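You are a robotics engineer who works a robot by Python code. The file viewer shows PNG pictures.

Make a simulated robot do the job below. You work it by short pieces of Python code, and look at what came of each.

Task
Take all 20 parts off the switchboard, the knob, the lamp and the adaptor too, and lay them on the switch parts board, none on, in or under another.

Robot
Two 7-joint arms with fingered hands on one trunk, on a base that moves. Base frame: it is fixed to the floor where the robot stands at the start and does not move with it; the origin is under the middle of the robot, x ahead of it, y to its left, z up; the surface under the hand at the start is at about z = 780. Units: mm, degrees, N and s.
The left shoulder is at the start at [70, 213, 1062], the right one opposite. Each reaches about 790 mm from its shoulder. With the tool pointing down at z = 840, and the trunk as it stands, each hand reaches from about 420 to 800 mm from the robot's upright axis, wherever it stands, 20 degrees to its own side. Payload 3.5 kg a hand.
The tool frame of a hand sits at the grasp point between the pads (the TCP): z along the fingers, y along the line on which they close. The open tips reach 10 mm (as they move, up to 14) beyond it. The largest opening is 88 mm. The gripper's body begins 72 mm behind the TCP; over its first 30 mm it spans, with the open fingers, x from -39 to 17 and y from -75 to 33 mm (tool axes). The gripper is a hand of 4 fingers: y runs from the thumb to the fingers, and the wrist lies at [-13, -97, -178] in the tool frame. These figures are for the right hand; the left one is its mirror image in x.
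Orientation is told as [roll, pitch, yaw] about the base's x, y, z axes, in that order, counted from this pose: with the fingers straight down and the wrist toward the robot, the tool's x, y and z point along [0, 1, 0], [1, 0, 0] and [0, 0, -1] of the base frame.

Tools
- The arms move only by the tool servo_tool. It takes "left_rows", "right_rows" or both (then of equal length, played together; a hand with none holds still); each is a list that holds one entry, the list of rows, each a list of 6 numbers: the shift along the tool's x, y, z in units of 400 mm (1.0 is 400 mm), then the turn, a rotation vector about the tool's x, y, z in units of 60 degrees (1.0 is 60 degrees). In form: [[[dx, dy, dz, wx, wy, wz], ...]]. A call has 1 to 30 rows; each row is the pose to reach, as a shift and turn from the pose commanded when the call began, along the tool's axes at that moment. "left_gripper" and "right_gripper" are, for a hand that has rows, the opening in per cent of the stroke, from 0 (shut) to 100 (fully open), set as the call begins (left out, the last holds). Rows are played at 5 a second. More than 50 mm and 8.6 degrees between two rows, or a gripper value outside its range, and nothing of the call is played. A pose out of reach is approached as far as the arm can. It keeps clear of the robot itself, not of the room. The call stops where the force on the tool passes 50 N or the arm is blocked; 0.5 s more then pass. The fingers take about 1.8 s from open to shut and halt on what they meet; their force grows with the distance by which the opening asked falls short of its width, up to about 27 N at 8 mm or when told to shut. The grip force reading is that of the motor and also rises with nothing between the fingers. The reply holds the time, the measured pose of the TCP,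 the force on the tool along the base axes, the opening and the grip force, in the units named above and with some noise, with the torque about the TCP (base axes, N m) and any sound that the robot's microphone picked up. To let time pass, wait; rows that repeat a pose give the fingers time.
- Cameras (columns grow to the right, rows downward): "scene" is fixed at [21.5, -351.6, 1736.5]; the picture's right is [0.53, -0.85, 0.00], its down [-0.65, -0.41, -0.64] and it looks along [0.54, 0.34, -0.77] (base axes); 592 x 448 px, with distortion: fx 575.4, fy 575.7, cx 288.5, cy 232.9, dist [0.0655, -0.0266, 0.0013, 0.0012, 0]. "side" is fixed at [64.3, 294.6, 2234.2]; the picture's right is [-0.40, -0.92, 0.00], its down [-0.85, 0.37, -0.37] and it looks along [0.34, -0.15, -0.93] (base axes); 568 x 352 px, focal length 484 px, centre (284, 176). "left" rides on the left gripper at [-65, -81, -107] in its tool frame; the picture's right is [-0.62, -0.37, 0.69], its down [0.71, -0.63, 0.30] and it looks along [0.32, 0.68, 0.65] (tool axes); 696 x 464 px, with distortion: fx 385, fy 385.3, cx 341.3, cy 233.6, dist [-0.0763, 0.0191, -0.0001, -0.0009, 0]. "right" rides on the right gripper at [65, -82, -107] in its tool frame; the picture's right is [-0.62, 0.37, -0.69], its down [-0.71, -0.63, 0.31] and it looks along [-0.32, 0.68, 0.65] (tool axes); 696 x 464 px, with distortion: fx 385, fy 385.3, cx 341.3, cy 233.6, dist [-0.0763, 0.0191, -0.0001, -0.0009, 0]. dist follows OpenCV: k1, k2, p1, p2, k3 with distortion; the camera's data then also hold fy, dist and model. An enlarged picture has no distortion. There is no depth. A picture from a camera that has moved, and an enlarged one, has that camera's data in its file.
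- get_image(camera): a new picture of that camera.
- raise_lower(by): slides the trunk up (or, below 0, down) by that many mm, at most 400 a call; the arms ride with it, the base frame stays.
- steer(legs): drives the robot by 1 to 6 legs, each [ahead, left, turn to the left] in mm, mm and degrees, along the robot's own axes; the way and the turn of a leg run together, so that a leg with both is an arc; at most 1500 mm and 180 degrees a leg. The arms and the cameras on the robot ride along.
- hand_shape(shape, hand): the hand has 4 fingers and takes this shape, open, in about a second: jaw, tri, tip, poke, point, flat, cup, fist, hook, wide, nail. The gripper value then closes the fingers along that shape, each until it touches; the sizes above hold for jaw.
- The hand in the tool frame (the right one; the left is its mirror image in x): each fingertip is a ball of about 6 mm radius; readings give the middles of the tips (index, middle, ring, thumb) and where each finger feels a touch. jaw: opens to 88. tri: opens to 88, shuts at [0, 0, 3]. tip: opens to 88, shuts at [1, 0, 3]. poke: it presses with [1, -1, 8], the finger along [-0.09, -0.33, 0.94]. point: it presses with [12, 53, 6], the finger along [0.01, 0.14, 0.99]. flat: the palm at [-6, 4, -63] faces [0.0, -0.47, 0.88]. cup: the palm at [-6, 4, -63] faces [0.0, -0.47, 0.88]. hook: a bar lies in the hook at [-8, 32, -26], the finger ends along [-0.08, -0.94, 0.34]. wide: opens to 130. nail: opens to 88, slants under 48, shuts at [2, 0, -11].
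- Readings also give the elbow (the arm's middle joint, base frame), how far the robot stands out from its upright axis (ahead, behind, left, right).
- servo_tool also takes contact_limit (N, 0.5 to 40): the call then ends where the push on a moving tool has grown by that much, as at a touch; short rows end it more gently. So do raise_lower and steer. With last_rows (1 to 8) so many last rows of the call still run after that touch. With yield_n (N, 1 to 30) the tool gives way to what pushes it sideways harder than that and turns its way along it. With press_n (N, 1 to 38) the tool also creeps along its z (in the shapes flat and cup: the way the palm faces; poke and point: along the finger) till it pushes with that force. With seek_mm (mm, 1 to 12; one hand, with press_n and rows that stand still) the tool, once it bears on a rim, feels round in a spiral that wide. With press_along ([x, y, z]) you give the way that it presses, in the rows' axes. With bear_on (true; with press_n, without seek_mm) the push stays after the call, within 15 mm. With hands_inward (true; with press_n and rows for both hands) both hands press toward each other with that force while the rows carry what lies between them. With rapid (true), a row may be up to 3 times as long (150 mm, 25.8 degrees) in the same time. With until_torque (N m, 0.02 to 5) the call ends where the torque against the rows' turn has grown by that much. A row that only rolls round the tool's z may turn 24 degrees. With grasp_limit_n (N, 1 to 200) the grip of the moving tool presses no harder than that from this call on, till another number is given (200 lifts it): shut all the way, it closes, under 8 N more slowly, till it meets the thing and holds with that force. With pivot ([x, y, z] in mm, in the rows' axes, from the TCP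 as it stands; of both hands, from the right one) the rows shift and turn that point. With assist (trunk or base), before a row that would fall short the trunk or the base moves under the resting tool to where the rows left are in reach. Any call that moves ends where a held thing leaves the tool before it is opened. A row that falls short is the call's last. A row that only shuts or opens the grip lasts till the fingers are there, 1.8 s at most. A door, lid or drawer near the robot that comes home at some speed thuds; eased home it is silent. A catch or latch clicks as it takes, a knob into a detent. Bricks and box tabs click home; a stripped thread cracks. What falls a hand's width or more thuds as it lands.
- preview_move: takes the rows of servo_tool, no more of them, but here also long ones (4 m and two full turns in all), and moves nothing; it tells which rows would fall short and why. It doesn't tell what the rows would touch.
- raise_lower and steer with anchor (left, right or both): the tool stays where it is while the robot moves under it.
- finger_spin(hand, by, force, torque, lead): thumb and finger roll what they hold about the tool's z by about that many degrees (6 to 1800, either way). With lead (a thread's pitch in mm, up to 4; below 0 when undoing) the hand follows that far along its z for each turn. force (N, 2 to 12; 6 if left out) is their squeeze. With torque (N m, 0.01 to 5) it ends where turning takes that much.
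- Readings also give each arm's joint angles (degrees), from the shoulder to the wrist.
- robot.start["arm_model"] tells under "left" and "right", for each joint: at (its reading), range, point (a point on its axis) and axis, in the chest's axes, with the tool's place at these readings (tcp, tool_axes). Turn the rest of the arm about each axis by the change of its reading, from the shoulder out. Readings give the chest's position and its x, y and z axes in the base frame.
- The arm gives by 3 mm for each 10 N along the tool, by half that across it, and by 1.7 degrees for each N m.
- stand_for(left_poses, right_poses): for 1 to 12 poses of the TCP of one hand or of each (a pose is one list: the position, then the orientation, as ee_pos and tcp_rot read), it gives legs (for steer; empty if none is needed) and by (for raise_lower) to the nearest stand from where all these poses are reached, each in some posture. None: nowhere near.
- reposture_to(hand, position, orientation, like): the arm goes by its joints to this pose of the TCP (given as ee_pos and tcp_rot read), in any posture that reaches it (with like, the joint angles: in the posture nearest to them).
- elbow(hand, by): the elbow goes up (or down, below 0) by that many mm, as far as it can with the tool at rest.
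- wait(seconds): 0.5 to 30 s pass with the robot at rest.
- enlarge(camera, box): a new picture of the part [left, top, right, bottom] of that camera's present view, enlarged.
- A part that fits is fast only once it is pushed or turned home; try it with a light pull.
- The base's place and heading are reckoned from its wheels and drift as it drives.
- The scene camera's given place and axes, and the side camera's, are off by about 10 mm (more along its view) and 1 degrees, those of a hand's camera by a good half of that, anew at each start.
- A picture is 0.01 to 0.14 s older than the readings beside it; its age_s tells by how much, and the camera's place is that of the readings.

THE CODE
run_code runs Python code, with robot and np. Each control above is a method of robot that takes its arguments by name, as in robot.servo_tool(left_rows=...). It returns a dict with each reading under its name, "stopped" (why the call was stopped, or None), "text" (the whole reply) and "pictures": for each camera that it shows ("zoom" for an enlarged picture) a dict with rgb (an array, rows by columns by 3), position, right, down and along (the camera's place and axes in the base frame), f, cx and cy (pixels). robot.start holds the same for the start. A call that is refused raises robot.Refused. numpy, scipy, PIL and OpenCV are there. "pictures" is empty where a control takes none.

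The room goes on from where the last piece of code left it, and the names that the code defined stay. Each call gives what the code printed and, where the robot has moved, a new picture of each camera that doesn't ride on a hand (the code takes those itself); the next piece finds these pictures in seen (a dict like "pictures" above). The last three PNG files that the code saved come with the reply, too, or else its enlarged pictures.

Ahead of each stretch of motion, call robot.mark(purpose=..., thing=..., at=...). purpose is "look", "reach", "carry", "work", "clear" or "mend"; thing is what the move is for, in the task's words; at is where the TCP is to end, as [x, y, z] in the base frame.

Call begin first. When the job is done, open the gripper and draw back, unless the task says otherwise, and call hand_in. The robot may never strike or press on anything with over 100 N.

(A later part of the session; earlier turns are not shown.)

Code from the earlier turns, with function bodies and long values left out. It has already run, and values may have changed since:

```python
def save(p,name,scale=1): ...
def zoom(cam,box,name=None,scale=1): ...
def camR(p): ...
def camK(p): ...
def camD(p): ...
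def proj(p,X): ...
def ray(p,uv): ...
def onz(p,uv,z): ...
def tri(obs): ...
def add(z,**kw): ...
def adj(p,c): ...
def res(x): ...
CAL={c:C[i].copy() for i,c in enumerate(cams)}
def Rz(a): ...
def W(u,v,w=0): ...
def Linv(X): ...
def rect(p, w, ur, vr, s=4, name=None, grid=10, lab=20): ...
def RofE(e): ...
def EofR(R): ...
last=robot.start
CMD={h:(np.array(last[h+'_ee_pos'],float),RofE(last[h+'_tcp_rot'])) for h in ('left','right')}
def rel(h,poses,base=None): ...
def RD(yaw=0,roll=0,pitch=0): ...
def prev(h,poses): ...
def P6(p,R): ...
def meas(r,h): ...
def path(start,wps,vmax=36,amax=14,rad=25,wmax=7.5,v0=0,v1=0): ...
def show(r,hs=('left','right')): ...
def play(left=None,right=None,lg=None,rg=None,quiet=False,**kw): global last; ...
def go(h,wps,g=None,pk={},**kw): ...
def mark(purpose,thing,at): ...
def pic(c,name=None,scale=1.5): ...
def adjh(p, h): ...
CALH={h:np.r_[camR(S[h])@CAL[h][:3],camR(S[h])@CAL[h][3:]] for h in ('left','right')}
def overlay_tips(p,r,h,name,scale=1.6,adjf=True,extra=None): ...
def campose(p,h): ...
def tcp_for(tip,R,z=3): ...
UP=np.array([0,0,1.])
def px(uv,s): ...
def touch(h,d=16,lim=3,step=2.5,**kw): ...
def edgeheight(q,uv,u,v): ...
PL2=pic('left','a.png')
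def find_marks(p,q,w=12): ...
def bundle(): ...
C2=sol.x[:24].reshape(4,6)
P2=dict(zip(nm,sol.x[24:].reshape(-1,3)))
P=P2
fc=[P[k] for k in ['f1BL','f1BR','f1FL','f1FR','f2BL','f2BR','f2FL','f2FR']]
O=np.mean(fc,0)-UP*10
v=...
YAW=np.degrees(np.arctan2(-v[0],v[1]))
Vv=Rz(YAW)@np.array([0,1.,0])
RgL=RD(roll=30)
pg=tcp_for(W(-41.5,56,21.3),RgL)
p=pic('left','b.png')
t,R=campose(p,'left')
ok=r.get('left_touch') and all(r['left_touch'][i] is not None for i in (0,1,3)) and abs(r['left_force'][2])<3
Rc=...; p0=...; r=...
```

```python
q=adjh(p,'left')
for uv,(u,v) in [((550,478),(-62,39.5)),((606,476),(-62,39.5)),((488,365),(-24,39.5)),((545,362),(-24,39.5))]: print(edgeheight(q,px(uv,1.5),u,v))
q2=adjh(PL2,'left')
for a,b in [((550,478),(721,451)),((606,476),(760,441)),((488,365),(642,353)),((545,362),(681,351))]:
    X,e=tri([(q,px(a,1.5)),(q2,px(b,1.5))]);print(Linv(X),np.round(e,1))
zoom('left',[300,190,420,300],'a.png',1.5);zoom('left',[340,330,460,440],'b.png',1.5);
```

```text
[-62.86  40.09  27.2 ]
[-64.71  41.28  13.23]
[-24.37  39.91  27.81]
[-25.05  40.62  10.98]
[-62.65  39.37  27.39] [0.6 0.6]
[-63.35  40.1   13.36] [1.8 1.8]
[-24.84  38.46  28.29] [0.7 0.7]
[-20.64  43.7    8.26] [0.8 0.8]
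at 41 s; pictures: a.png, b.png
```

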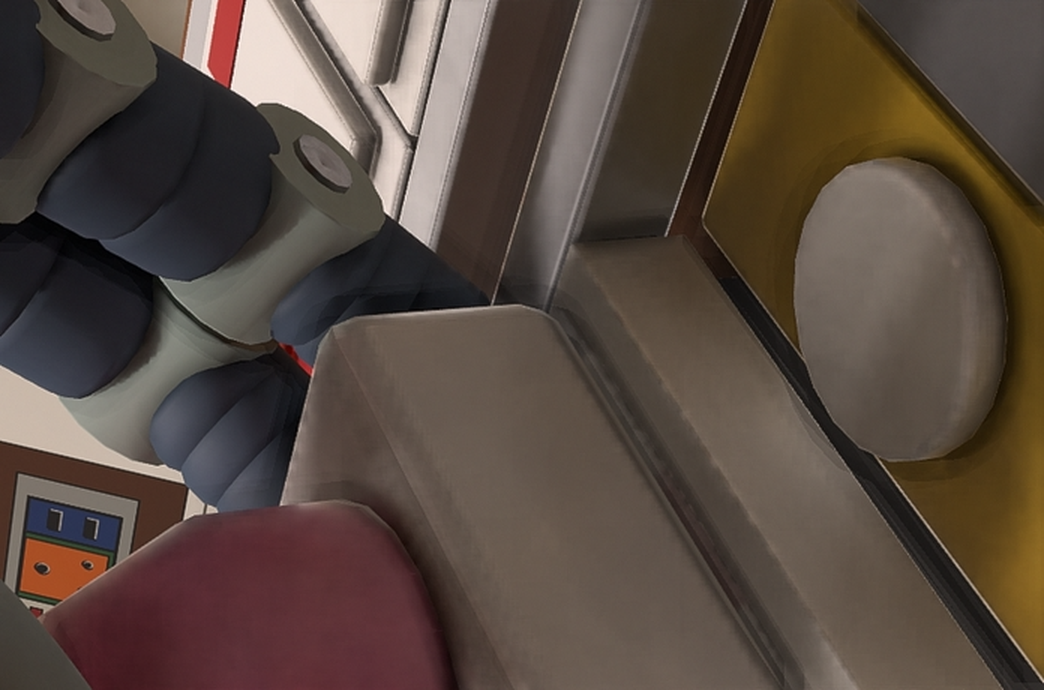

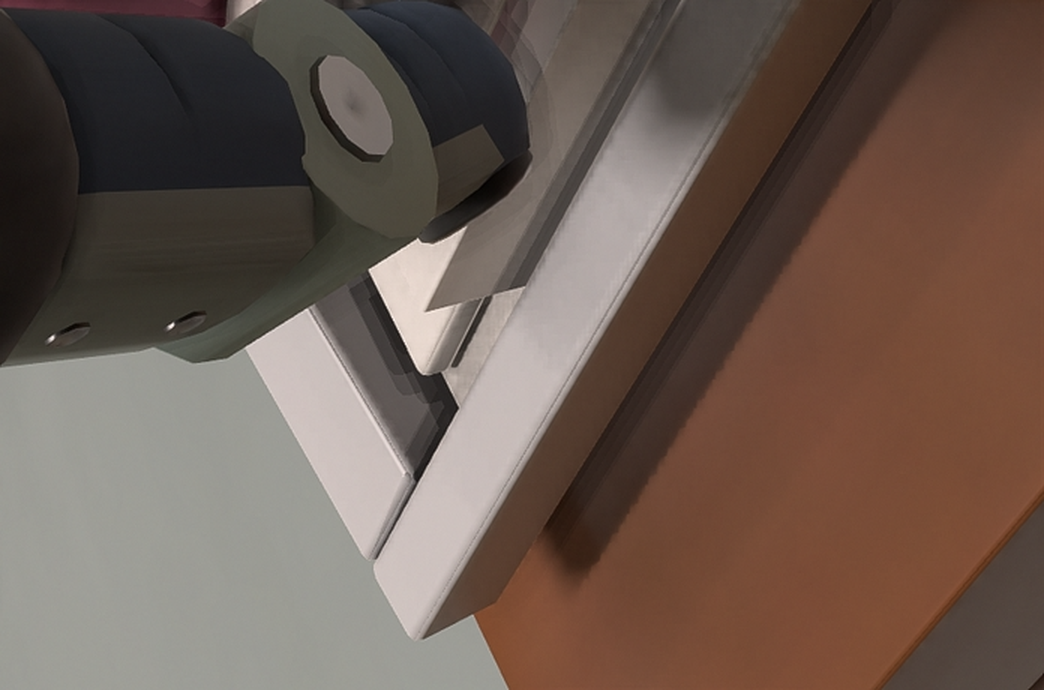

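```python
mark('mend','the lamp',p0)
r=play(left=[(p0+UP*d,Rc) for d in (8,6,4,2.5,1,0)],contact_limit=6)
zoom('left',[250,150,480,420],'a.png',1.5)
zoom('scene',[200,255,350,400],'b.png',1.8);
```

```text
left uvw [-41.8  54.   25.4] cmd [-41.5  54.5  23.9] rot [29.9  0.2 -8.8] F [-1.8, 0.5, 2.3] T [-0.04, -0.03, -0.02] gap 34.3 gf 22.0
t 42.2 stopped None {'left_touch': [[-9.6, 27.3, 8.4], [5.9, 21.3, 3.8], None, [0.1, -21.2, 1.5]], "left joints allow a turn about the tool's z of": [120.0, 0.0]}
at 42 s; pictures: scene, side, a.png, b.png
```

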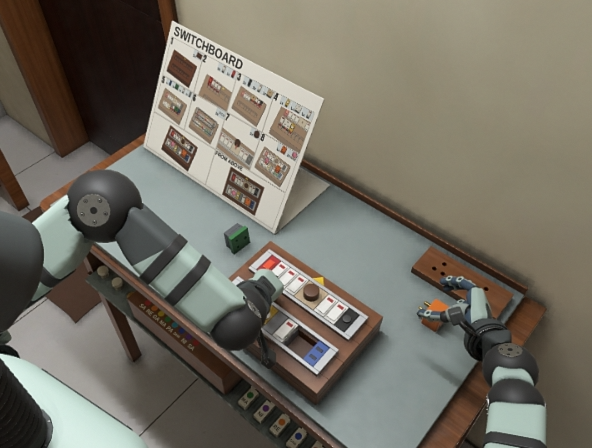

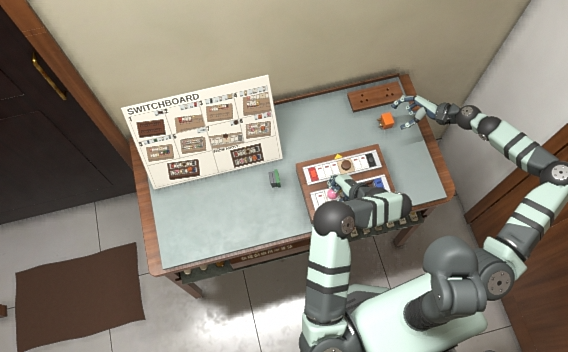

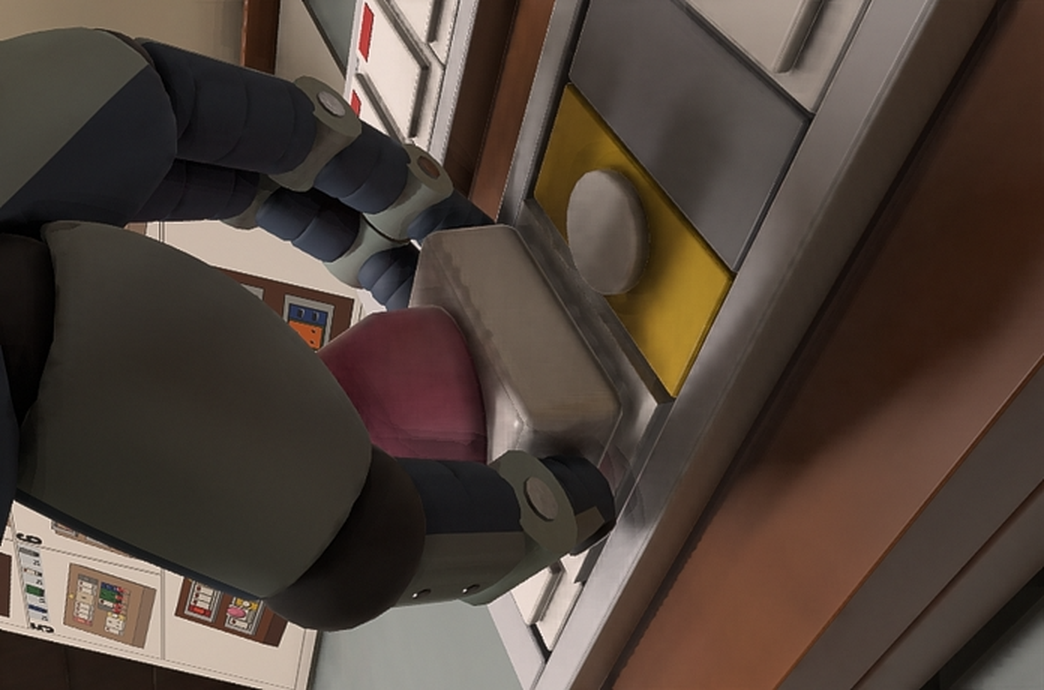

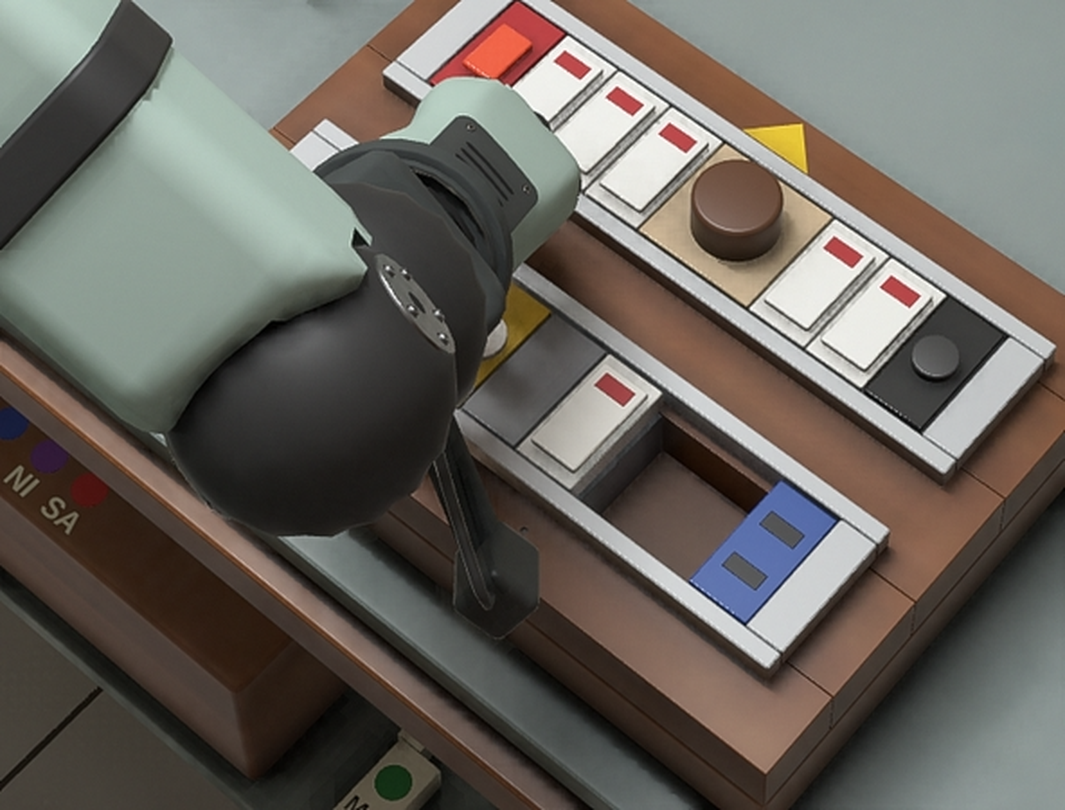

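```python
RgL=RD(roll=24); pg=tcp_for(W(-41,55.5,23.6),RgL)
mark('mend','the lamp',pg)
r=play(left=[CMD['left']],lg=52)
r=go('left',[(pg,RgL)],pk=dict(vmax=10,amax=6,wmax=3.5))
p=pic('left','a.png'); t,R=campose(p,'left'); print(Linv(t),EofR(R))
r=play(left=[CMD['left']],lg=0,grasp_limit_n=22); print(r['left_fingertips'])
zoom('left',[250,150,480,420],'b.png',1.5);
```

```text
left uvw [-40.8  54.4  24.7] cmd [-41.5  54.5  23.9] rot [29.9  0.2 -8.8] F [0.5, -1.0, 0.0] T [-0.03, 0.03, 0.01] gap 52.5 gf 0.0
t 43.7 stopped None {'left_mean force': [-0.56, -0.37, 1.26], 'right_mean force': [0.1, 0.24, -0.12], "left joints allow a turn about the tool's z of": [120.0, 0.0]}
left uvw [-41.3  54.4  25.4] cmd [-41.   54.3  26.3] rot [24.3  0.2 -8.7] F [-1.0, 0.0, 1.4] T [-0.01, 0.0, 0.0] gap 51.9 gf 0.1
t 44.7 stopped None {"left joints allow a turn about the tool's z of": [140.0, 0.0]}
[-42.51  52.99  25.48] [24.3   0.35 -8.72]
left uvw [-41.5  54.2  25.6] cmd [-41.   54.3  26.3] rot [24.3  0.2 -8.7] F [0.1, -0.3, -0.1] T [-0.04, -0.03, 0.02] gap 33.6 gf 21.6
t 46.2 stopped None {'left_mean force': [0.26, -0.13, 0.4], 'left_touch': [[-9.9, 27.1, 10.3], [7.6, 21.0, 3.9], None, [0.0, -20.9, 1.9]], 'right_mean force': [-0.17, -0.13, -0.01], "left joints allow a turn about the tool's z of": [140.0, 0.0]}
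[[-6.9, 25.7, 5.0], [7.2, 24.3, 2.9], [21.0, -6.1, -51.1], [-1.0, -25.1, 2.1]]
at 46 s; pictures: scene, side, a.png, b.png
```

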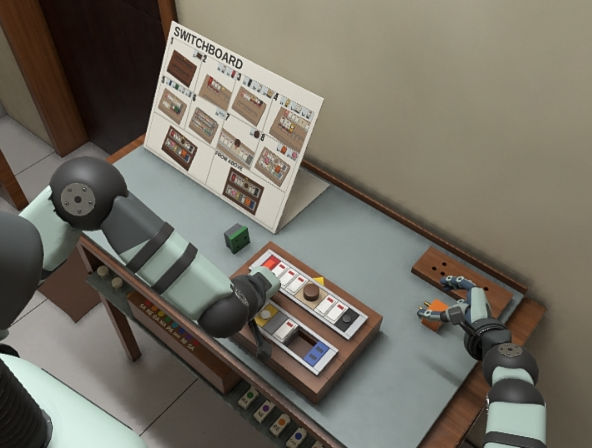

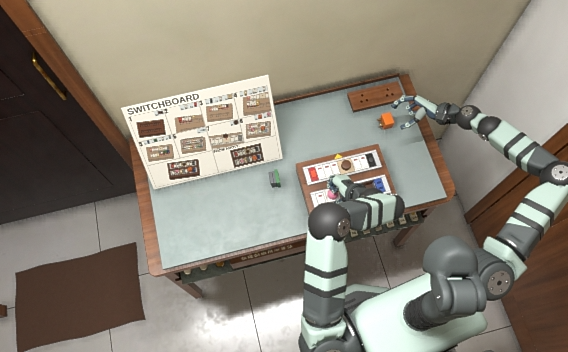

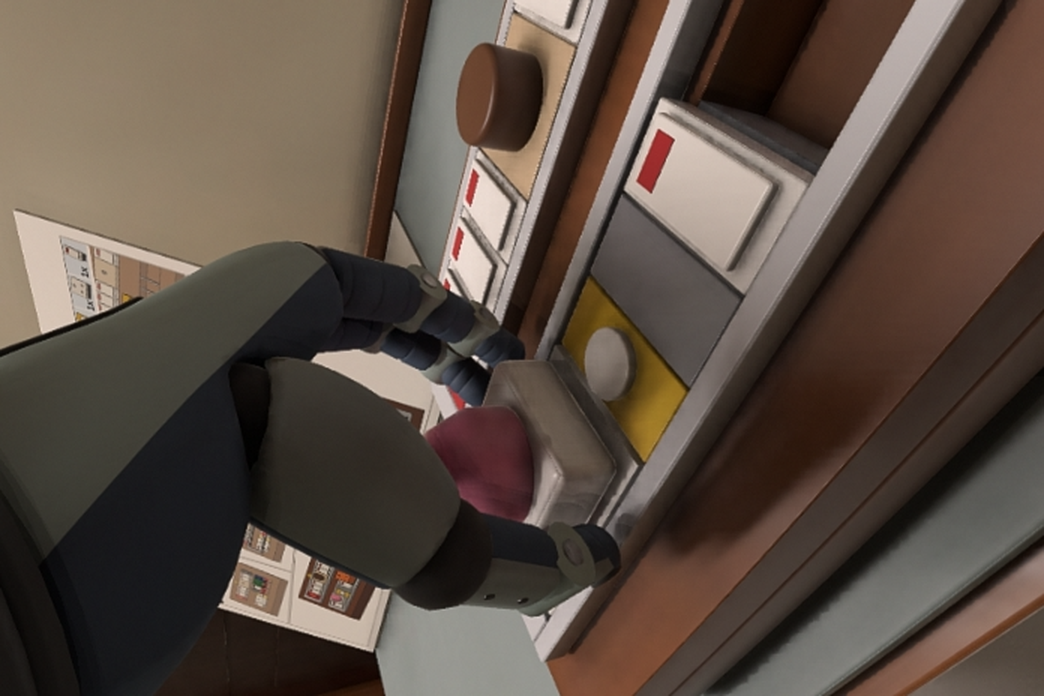

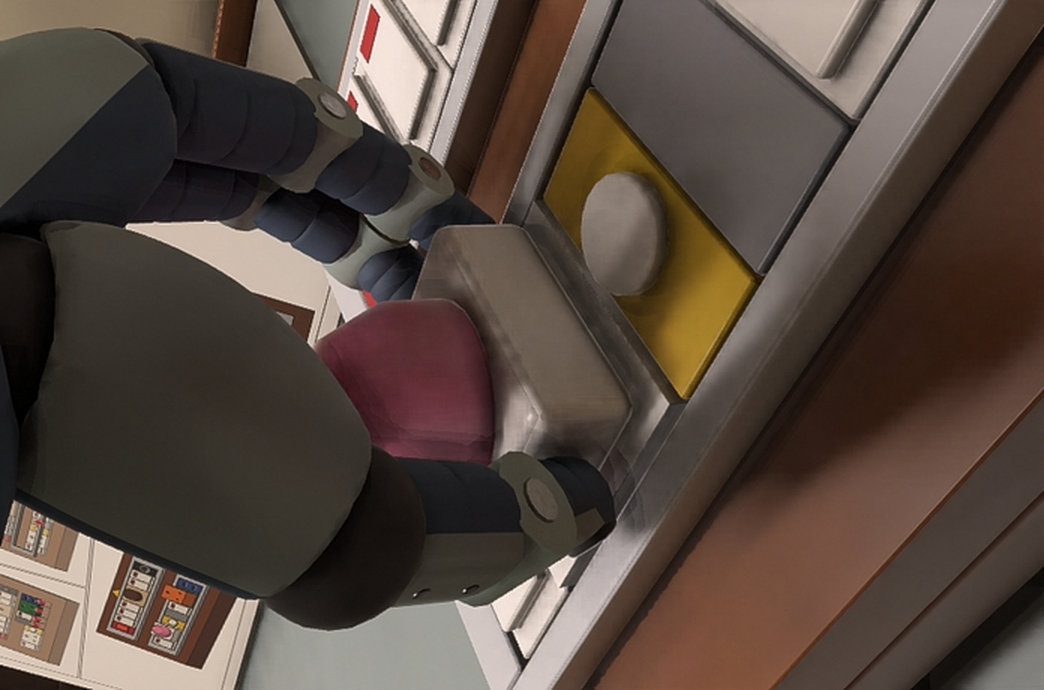

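```python
zq=zoom('left',[250,150,480,420]);q=adjh(zq,'left');t,R=campose(zq,'left');print(Linv(t))
for uv,(u,v) in [((540,418),(-62,39.5)),((628,416),(-62.5,39.5)),((441,228),(-24,39.5)),((522,228),(-24,39.5))]: print(edgeheight(q,px(uv,1.5),u,v))
rect(adjh(pic('left'),'left'),10,(-110,20),(-50,130),6,'a.png');
```

```text
[-42.69  52.77  25.77]
[-61.25  38.95  28.74]
[-62.58  39.56  14.7 ]
[-22.69  37.98  28.48]
[-23.    38.34  13.33]
at 46 s; pictures: a.png
```

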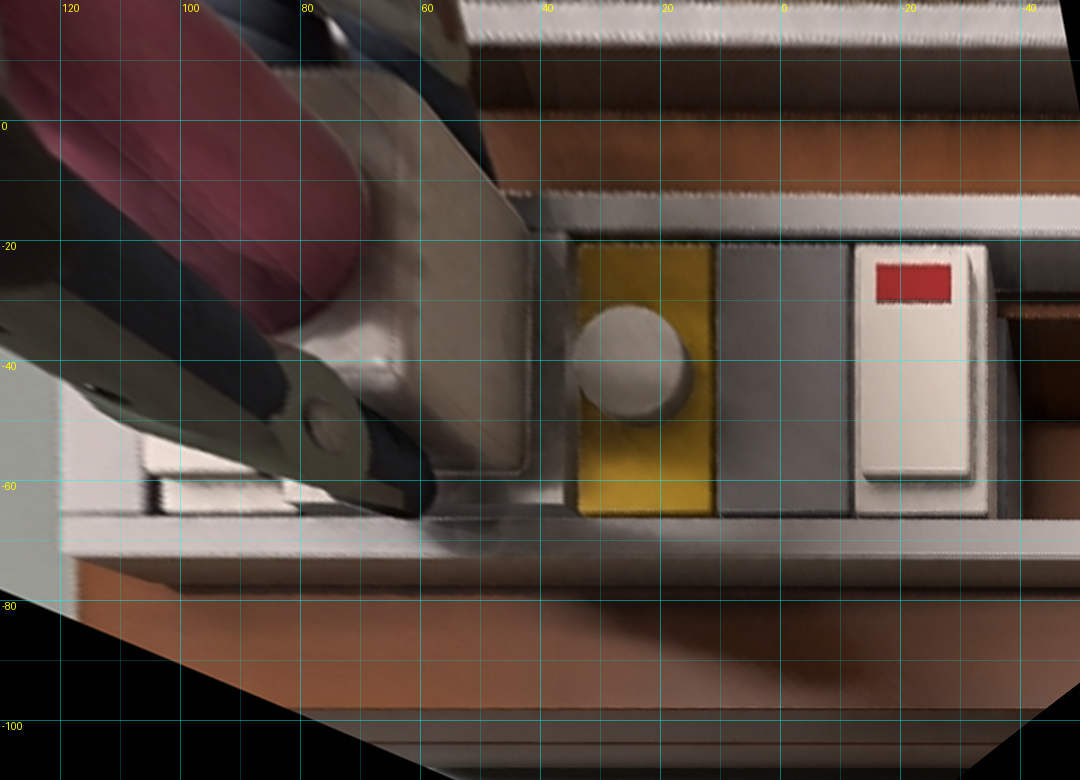

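```python
RgL=RD(roll=16); pg=W(-41,55,27.8)
mark('mend','the lamp',pg)
r=play(left=[CMD['left']],lg=48)
r=go('left',[(pg,RgL)],pk=dict(vmax=10,amax=6,wmax=4))
r=play(left=[CMD['left']],lg=0,grasp_limit_n=22); print(r['left_fingertips'])
zq=zoom('left',[250,150,480,420],'b.png',1.5); t,R=campose(zq,'left'); print(Linv(t),EofR(R))
```

```text
left uvw [-41.3  54.3  25.4] cmd [-41.   54.3  26.3] rot [24.3  0.3 -8.7] F [-0.2, 0.9, -0.2] T [-0.01, -0.01, 0.0] gap 48.7 gf 0.1
t 47.6 stopped None {'left_mean force': [-0.3, -0.22, 0.02], 'right_mean force': [0.08, -0.23, 0.03], "left joints allow a turn about the tool's z of": [140.0, 0.0]}
left uvw [-41.8  54.   27. ] cmd [-41.   55.   27.8] rot [16.2  0.  -8.7] F [-0.4, 0.1, 0.0] T [-0.04, 0.0, -0.01] gap 48.7 gf 0.1
t 48.9 stopped None {"left joints allow a turn about the tool's z of": [150.0, -10.0]}
left uvw [-40.3  56.1  26.9] cmd [-41.   55.   27.8] rot [16.2  0.1 -8.7] F [-0.8, 0.0, -0.1] T [0.02, 0.0, 0.03] gap 32.9 gf 21.8
t 50.4 stopped None {'left_mean force': [0.09, -0.09, 0.11], 'left_touch': [[-8.2, 18.6, 2.7], [6.6, 20.1, 3.0], None, [0.6, -21.1, 2.5]], 'right_mean force': [0.05, -0.04, -0.12], "left joints allow a turn about the tool's z of": [150.0, -10.0]}
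[[-8.1, 22.4, 2.4], [6.1, 24.4, 3.3], [21.1, -6.4, -51.1], [-0.4, -25.9, 2.3]]
[-41.1   55.8   25.67] [16.24  0.16 -8.77]
at 50 s; pictures: scene, side, b.png
```

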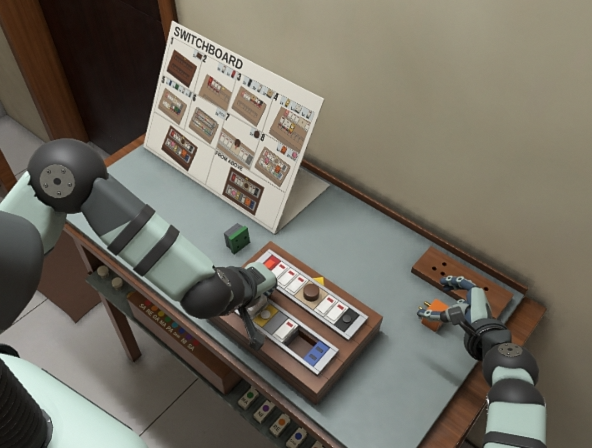

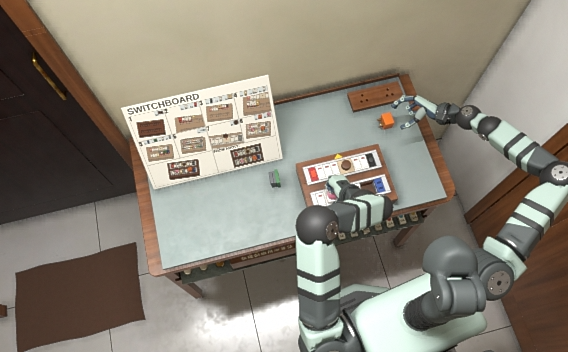

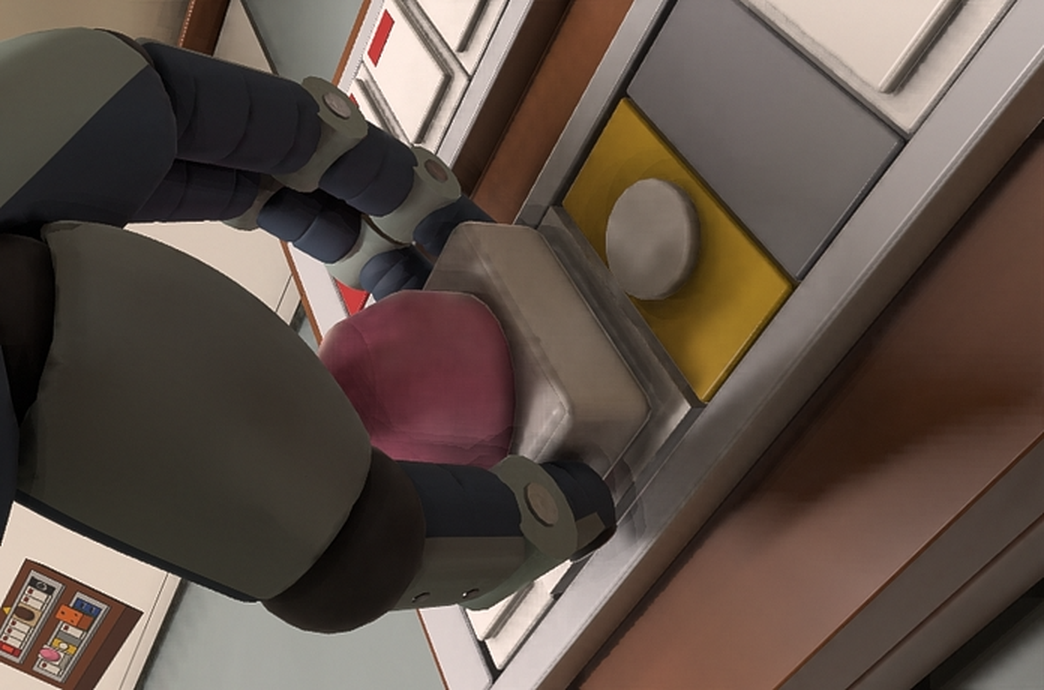

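```python
p0,Rc=CMD['left']
mark('work','the lamp',p0+UP*16)
r=play(left=[(p0+UP*d,Rc) for d in (2,5,9,13,16)]); print(r['left_fingertips'])
zoom('left',[250,150,480,420],'a.png',1.5);zoom('scene',[200,255,350,400],'b.png',1.8);
```

```text
left uvw [-42.6  56.1  44.1] cmd [-41.   55.   43.8] rot [16.2  0.  -8.7] F [0.3, -0.7, -0.7] T [-0.03, -0.01, 0.03] gap 32.8 gf 22.2
t 51.7 stopped None {'left_touch': [[-8.1, 20.0, 2.6], [6.2, 20.2, 2.8], None, [-0.3, -22.4, 2.3]], "left joints allow a turn about the tool's z of": [150.0, -10.0]}
[[-8.1, 22.4, 2.4], [6.1, 24.4, 3.3], [20.1, -4.1, -54.8], [-0.4, -25.9, 2.3]]
at 52 s; pictures: scene, side, a.png, b.png
```

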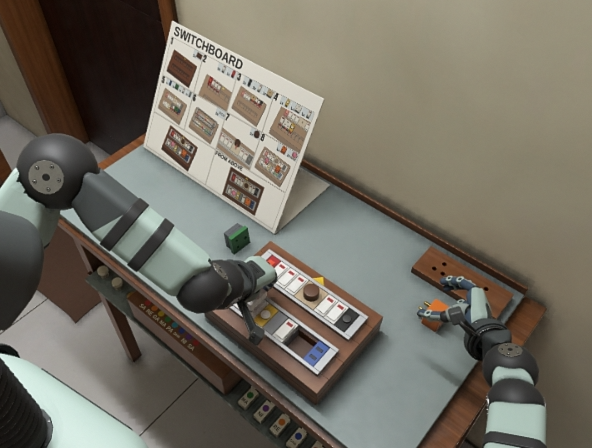

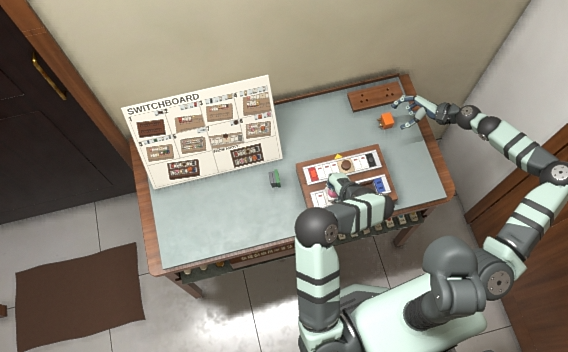

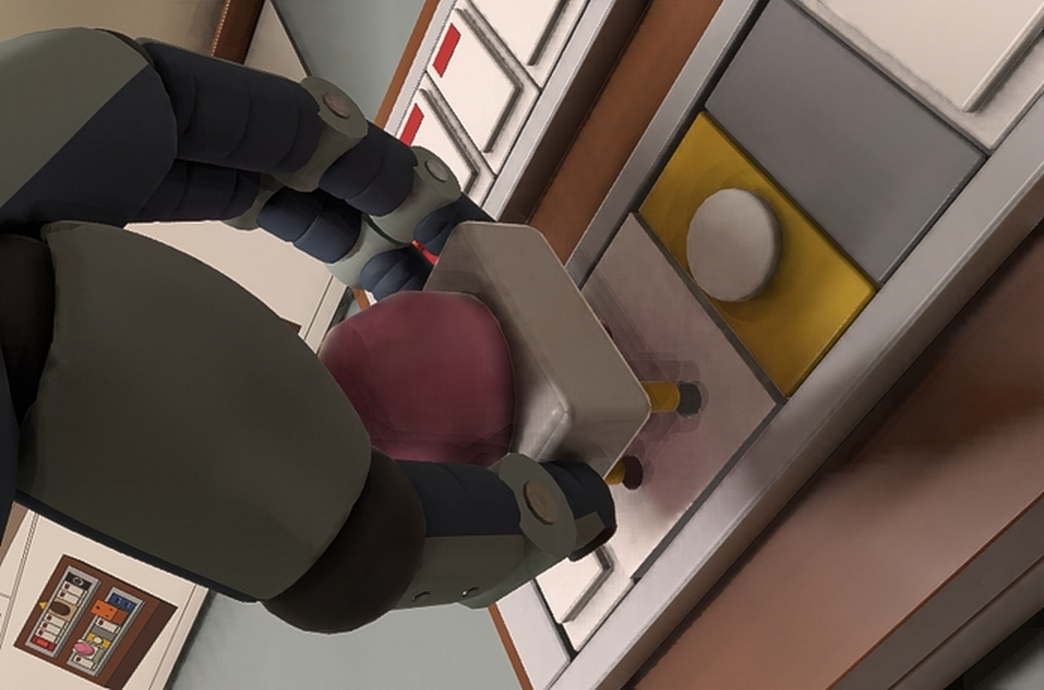

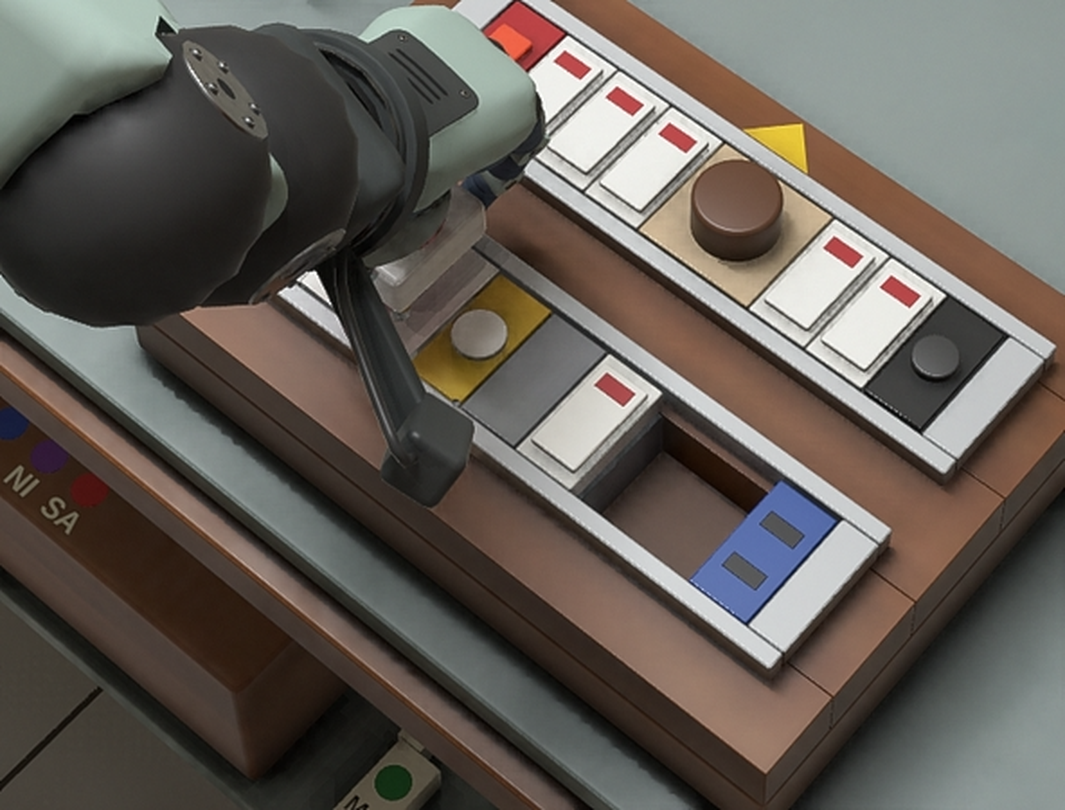

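```python
Rl=RD(roll=-61)
tgt=W(68,305,-17)
mark('carry','the lamp',W(68,305,-24))
po=path(CMD['left'],[(CMD['left'][0]+UP*40,RgL,25),(W(68,305,85),Rl,80),(tgt,Rl)],vmax=30,amax=8)
print(len(po),prev('left',po)[:60])
r=play(left=po)
r=touch('left',d=14)
p=pic('left','a.png'); zoom('scene',[150,170,260,270],'b.png',1.5);
```

```text
18 every row is in reach
left fingertips at the last pose, as n
left uvw [ 66.6 304.3 -19.6] cmd [ 68. 305. -17.] rot [-60.9   0.1  -8.9] F [0.2, -0.4, -0.7] T [0.01, -0.01, 0.0] gap 32.3 gf 22.1
t 56.2 stopped None {'left_touch': [[-8.3, 20.2, 3.5], [5.4, 20.1, 2.3], None, [-0.7, -21.3, 2.0]], "left joints allow a turn about the tool's z of": [40.0, -110.0]}
left uvw [ 68.7 305.3 -23.9] cmd [ 68.7 305.3 -23.9] rot [-61.1  -0.1  -8.8] F [0.2, -0.3, 0.3] T [-0.02, -0.01, 0.01] gap 32.3 gf 21.8
t 57.6 stopped stopped in row 5 (left hand): the force on the tool changed by as much as was asked; the commanded pose now lies on the row's line, as far along as the tool got {'left_touch': [[-7.9, 20.0, 2.6], [5.4, 19.5, 2.6], None, [-2.1, -22.4, 2.5]], "left joints allow a turn about the tool's z of": [40.0, -110.0], 'stopped in row 5 (left hand)': "the force on the tool changed by as much as was asked; the commanded pose now lies on the row's line, as far along as the tool got"}
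at 58 s; pictures: scene, side, a.png, b.png
```

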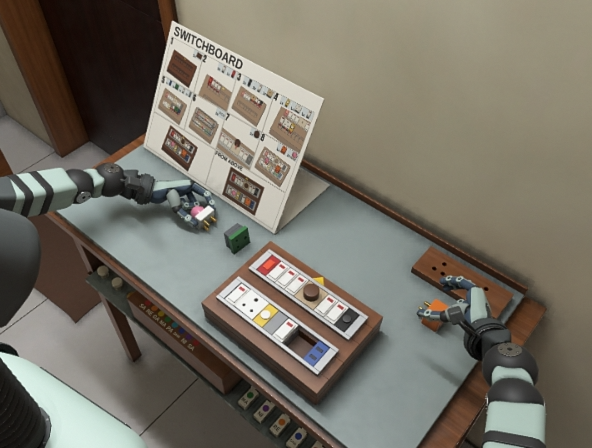

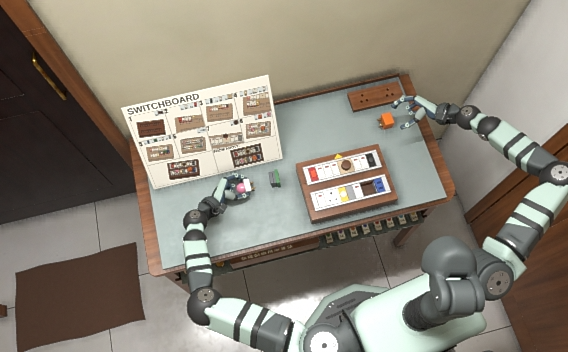

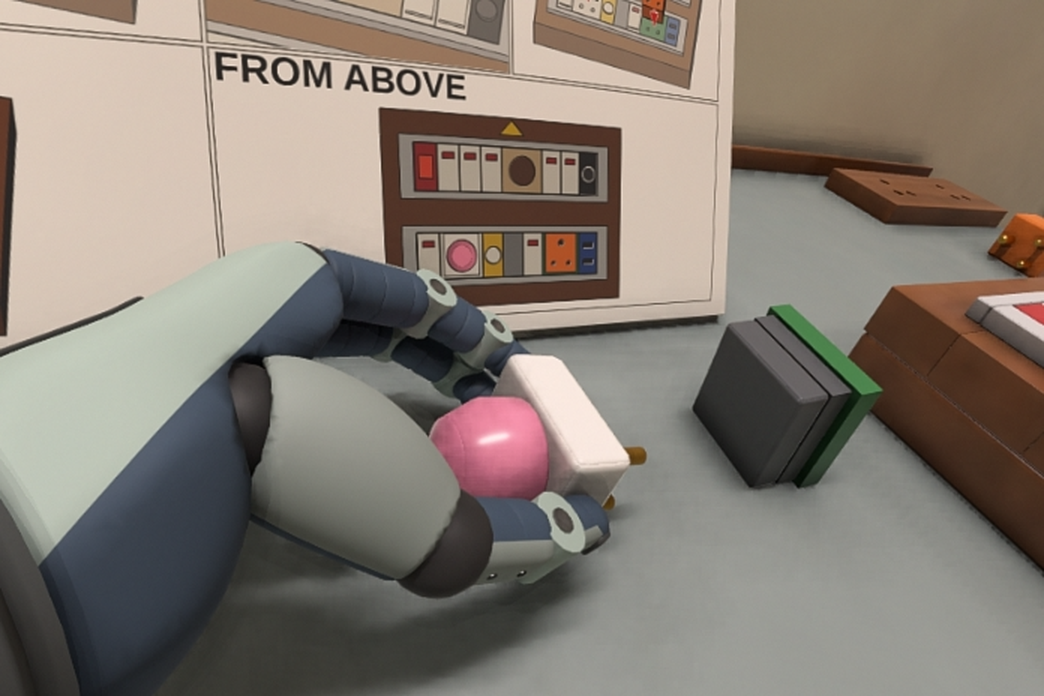

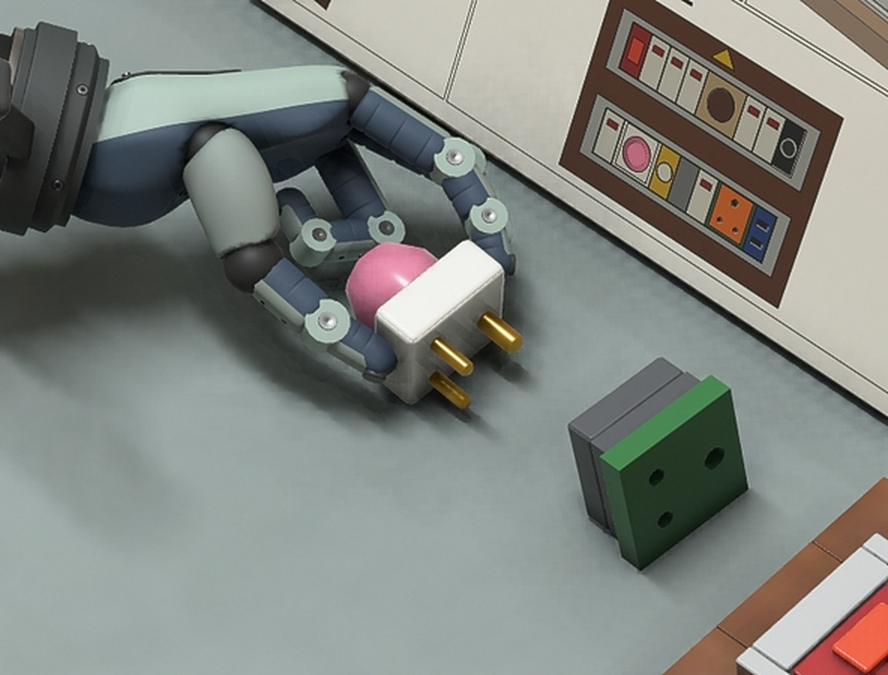

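```python
mark('clear','the lamp',W(0,270,90))
r=play(left=[CMD['left']],lg=58)
zoom('scene',[150,170,260,270],'a.png',1.5)
kn=W(44,-11.5,24)
mark('reach','the knob',kn)
pl=path(CMD['left'],[(CMD['left'][0]+UP*55+Vv*18,Rl,30),(W(0,270,95),RD())],vmax=20,amax=6,wmax=6)
pr=path(CMD['right'],[(W(44,-11.5,110),RD(),40),(kn+UP*45,RD())],vmax=26,amax=7,wmax=6)
print(len(pl),len(pr))
r=play(left=pl,right=pr,rg=46)
PR5=pic('right','b.png'); t,R=campose(PR5,'right'); print(Linv(t),EofR(R))
rect(adjh(PR5,'right'),10,(-110,110),(-150,150),4,'c.png');
```

```text
left uvw [ 68.7 305.1 -24.1] cmd [ 68.7 305.3 -23.9] rot [-60.9   0.   -8.8] F [0.8, 0.1, 0.3] T [-0.03, -0.02, -0.02] gap 58.3 gf 0.1
t 59.1 stopped None {'left_mean force': [-0.18, 0.03, 0.52], 'right_mean force': [0.14, -0.26, 0.1], "left joints allow a turn about the tool's z of": [40.0, -110.0]}
16 14
left uvw [ -1.1 269.8  96.9] cmd [ -0. 270.  95.] rot [ 0.1  0.1 -8.4] F [0.3, -0.5, -0.7] T [-0.03, 0.01, -0.01] gap 58.2 gf 0.1
right uvw [ 42.2 -12.6  67.2] cmd [ 44.  -11.5  69. ] rot [-0.2 -0.2 -8.7] F [0.2, -0.3, -0.7] T [0.0, -0.02, -0.03] gap 44.5 gf 0.1
t 63.1 stopped None {"left joints allow a turn about the tool's z of": [230.0, -110.0], "right joints allow a turn about the tool's z of": [60.0, -260.0]}
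[ 43.69 -13.61  68.36] [-0.28 -0.06 -8.81]
at 63 s; pictures: scene, side, a.png, b.png, c.png
```

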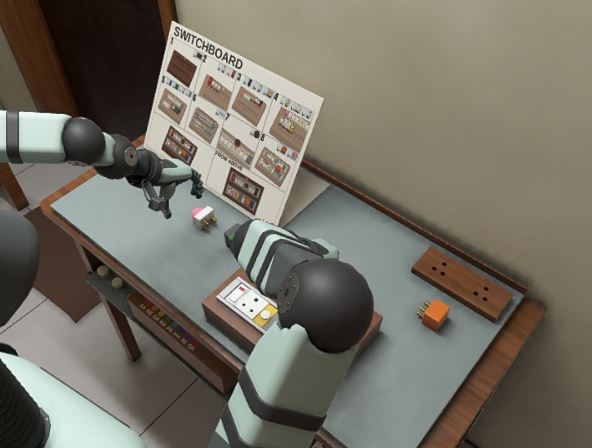

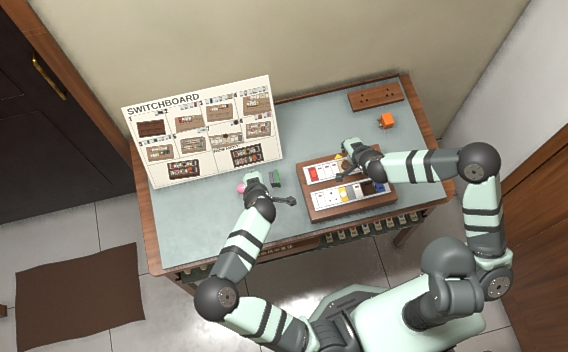

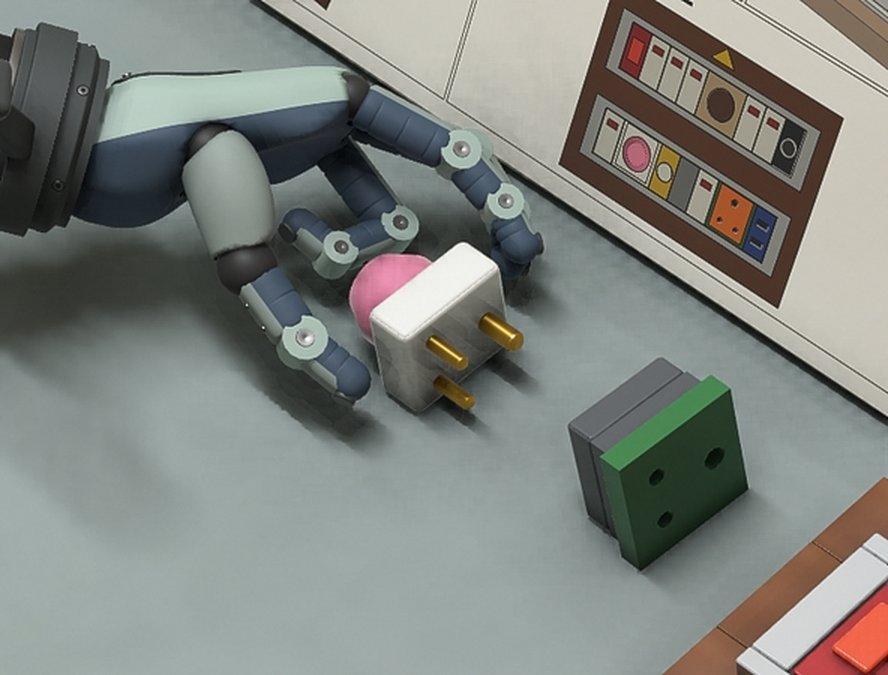

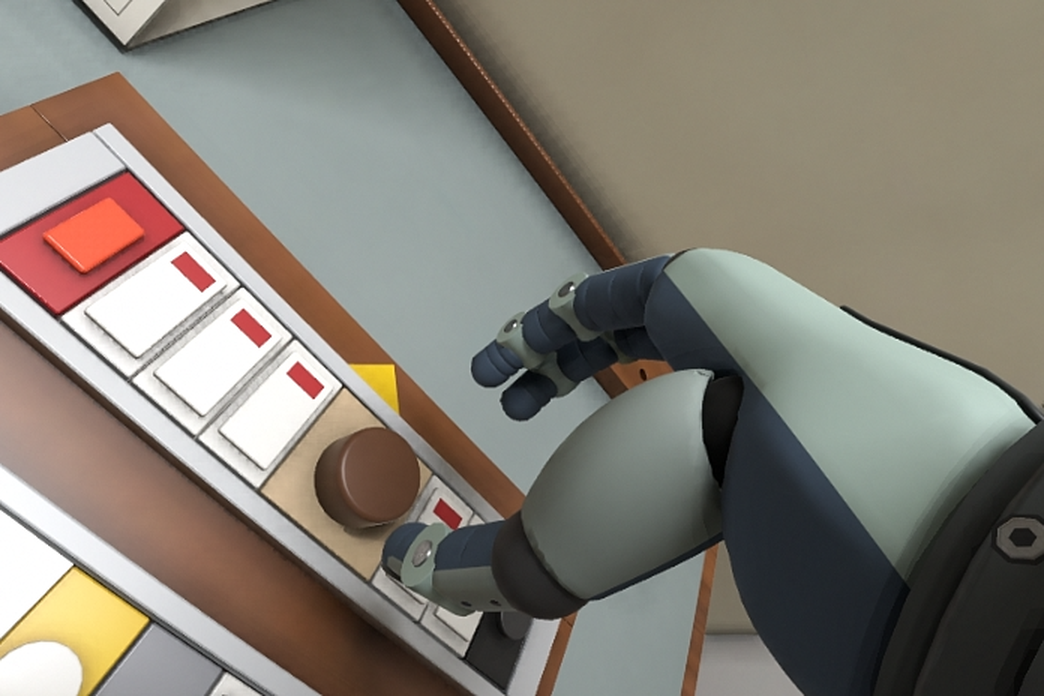

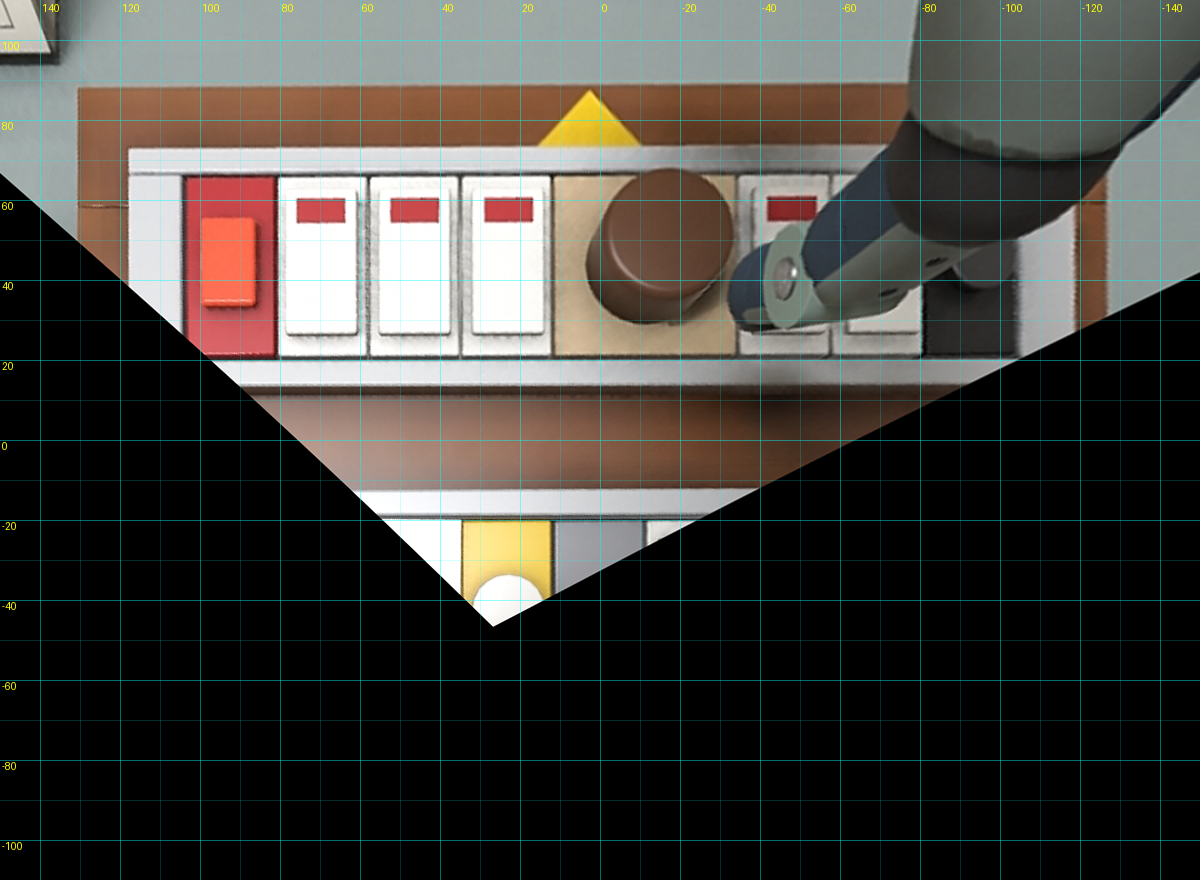

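```python
def resync(h,gain=0.6):
    p,R=meas(last,h); CMD[h]=(CMD[h][0]+gain*(p-CMD[h][0]),CMD[h][1])
resync('right',0.8)
r=go('right',[(W(44.5,-11.5,23.5),RD())],pk=dict(vmax=18,amax=6))
mark('work','the knob',W(44.5,-11.5,34))
r=play(right=[CMD['right']],rg=0,grasp_limit_n=22); print(r['right_fingertips'])
zoom('right',[170,180,440,420],'a.png',1.5)
T=r.get('right_touch'); ok=T and all(T[i] is not None and T[i][2]<6.5 for i in (0,1,3)) and abs(r['right_force'][2])<3
print(ok)
if ok:
    p0,Rc=CMD['right']
    r=play(right=[(p0+UP*d,Rc) for d in (1.5,3,4.5,6,8,10)]); print(r['right_fingertips'])
    zoom('right',[170,180,440,420],'b.png',1.5)
```

```text
right uvw [ 44.4 -11.3  24.8] cmd [ 44.5 -11.5  23.5] rot [-0.2 -0.2 -8.7] F [-0.2, 0.2, -0.8] T [0.0, -0.02, -0.02] gap 44.5 gf 0.0
t 64.5 stopped None {"right joints allow a turn about the tool's z of": [70.0, -260.0]}
right uvw [ 43.1 -12.5  24.5] cmd [ 44.5 -11.5  23.5] rot [-0.2 -0.1 -8.7] F [-0.1, 0.3, 0.5] T [0.03, 0.01, -0.02] gap 23.0 gf 14.8
t 66.0 stopped None {'left_mean force': [0.26, -0.05, 0.24], 'right_mean force': [0.1, -0.27, -0.04], 'right_touch': [[7.4, 11.7, 2.4], [-6.6, 10.1, 2.7], None, [1.0, -17.0, 1.2]], "right joints allow a turn about the tool's z of": [70.0, -260.0]}
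[[7.2, 16.1, 2.6], [-7.9, 13.7, 3.2], [-19.9, -5.6, -46.9], [1.2, -21.0, 2.0]]
True
right uvw [ 45.1 -11.2  34.2] cmd [ 44.5 -11.5  33.5] rot [-0.2  0.  -8.9] F [-0.2, -0.1, -0.2] T [-0.01, 0.0, 0.0] gap 18.3 gf 21.7
t 67.6 stopped None {'right_touch': [[5.8, 12.8, 2.8], [-5.5, 10.2, 5.6], None, [0.6, -17.5, 2.1]], "right joints allow a turn about the tool's z of": [70.0, -260.0], 'heard': 'pop'}
[[7.0, 15.7, 2.7], [-9.8, 11.9, 4.3], [-21.3, -4.3, -55.2], [-0.5, -19.9, 1.7]]
at 68 s; pictures: scene, side, a.png, b.png
```

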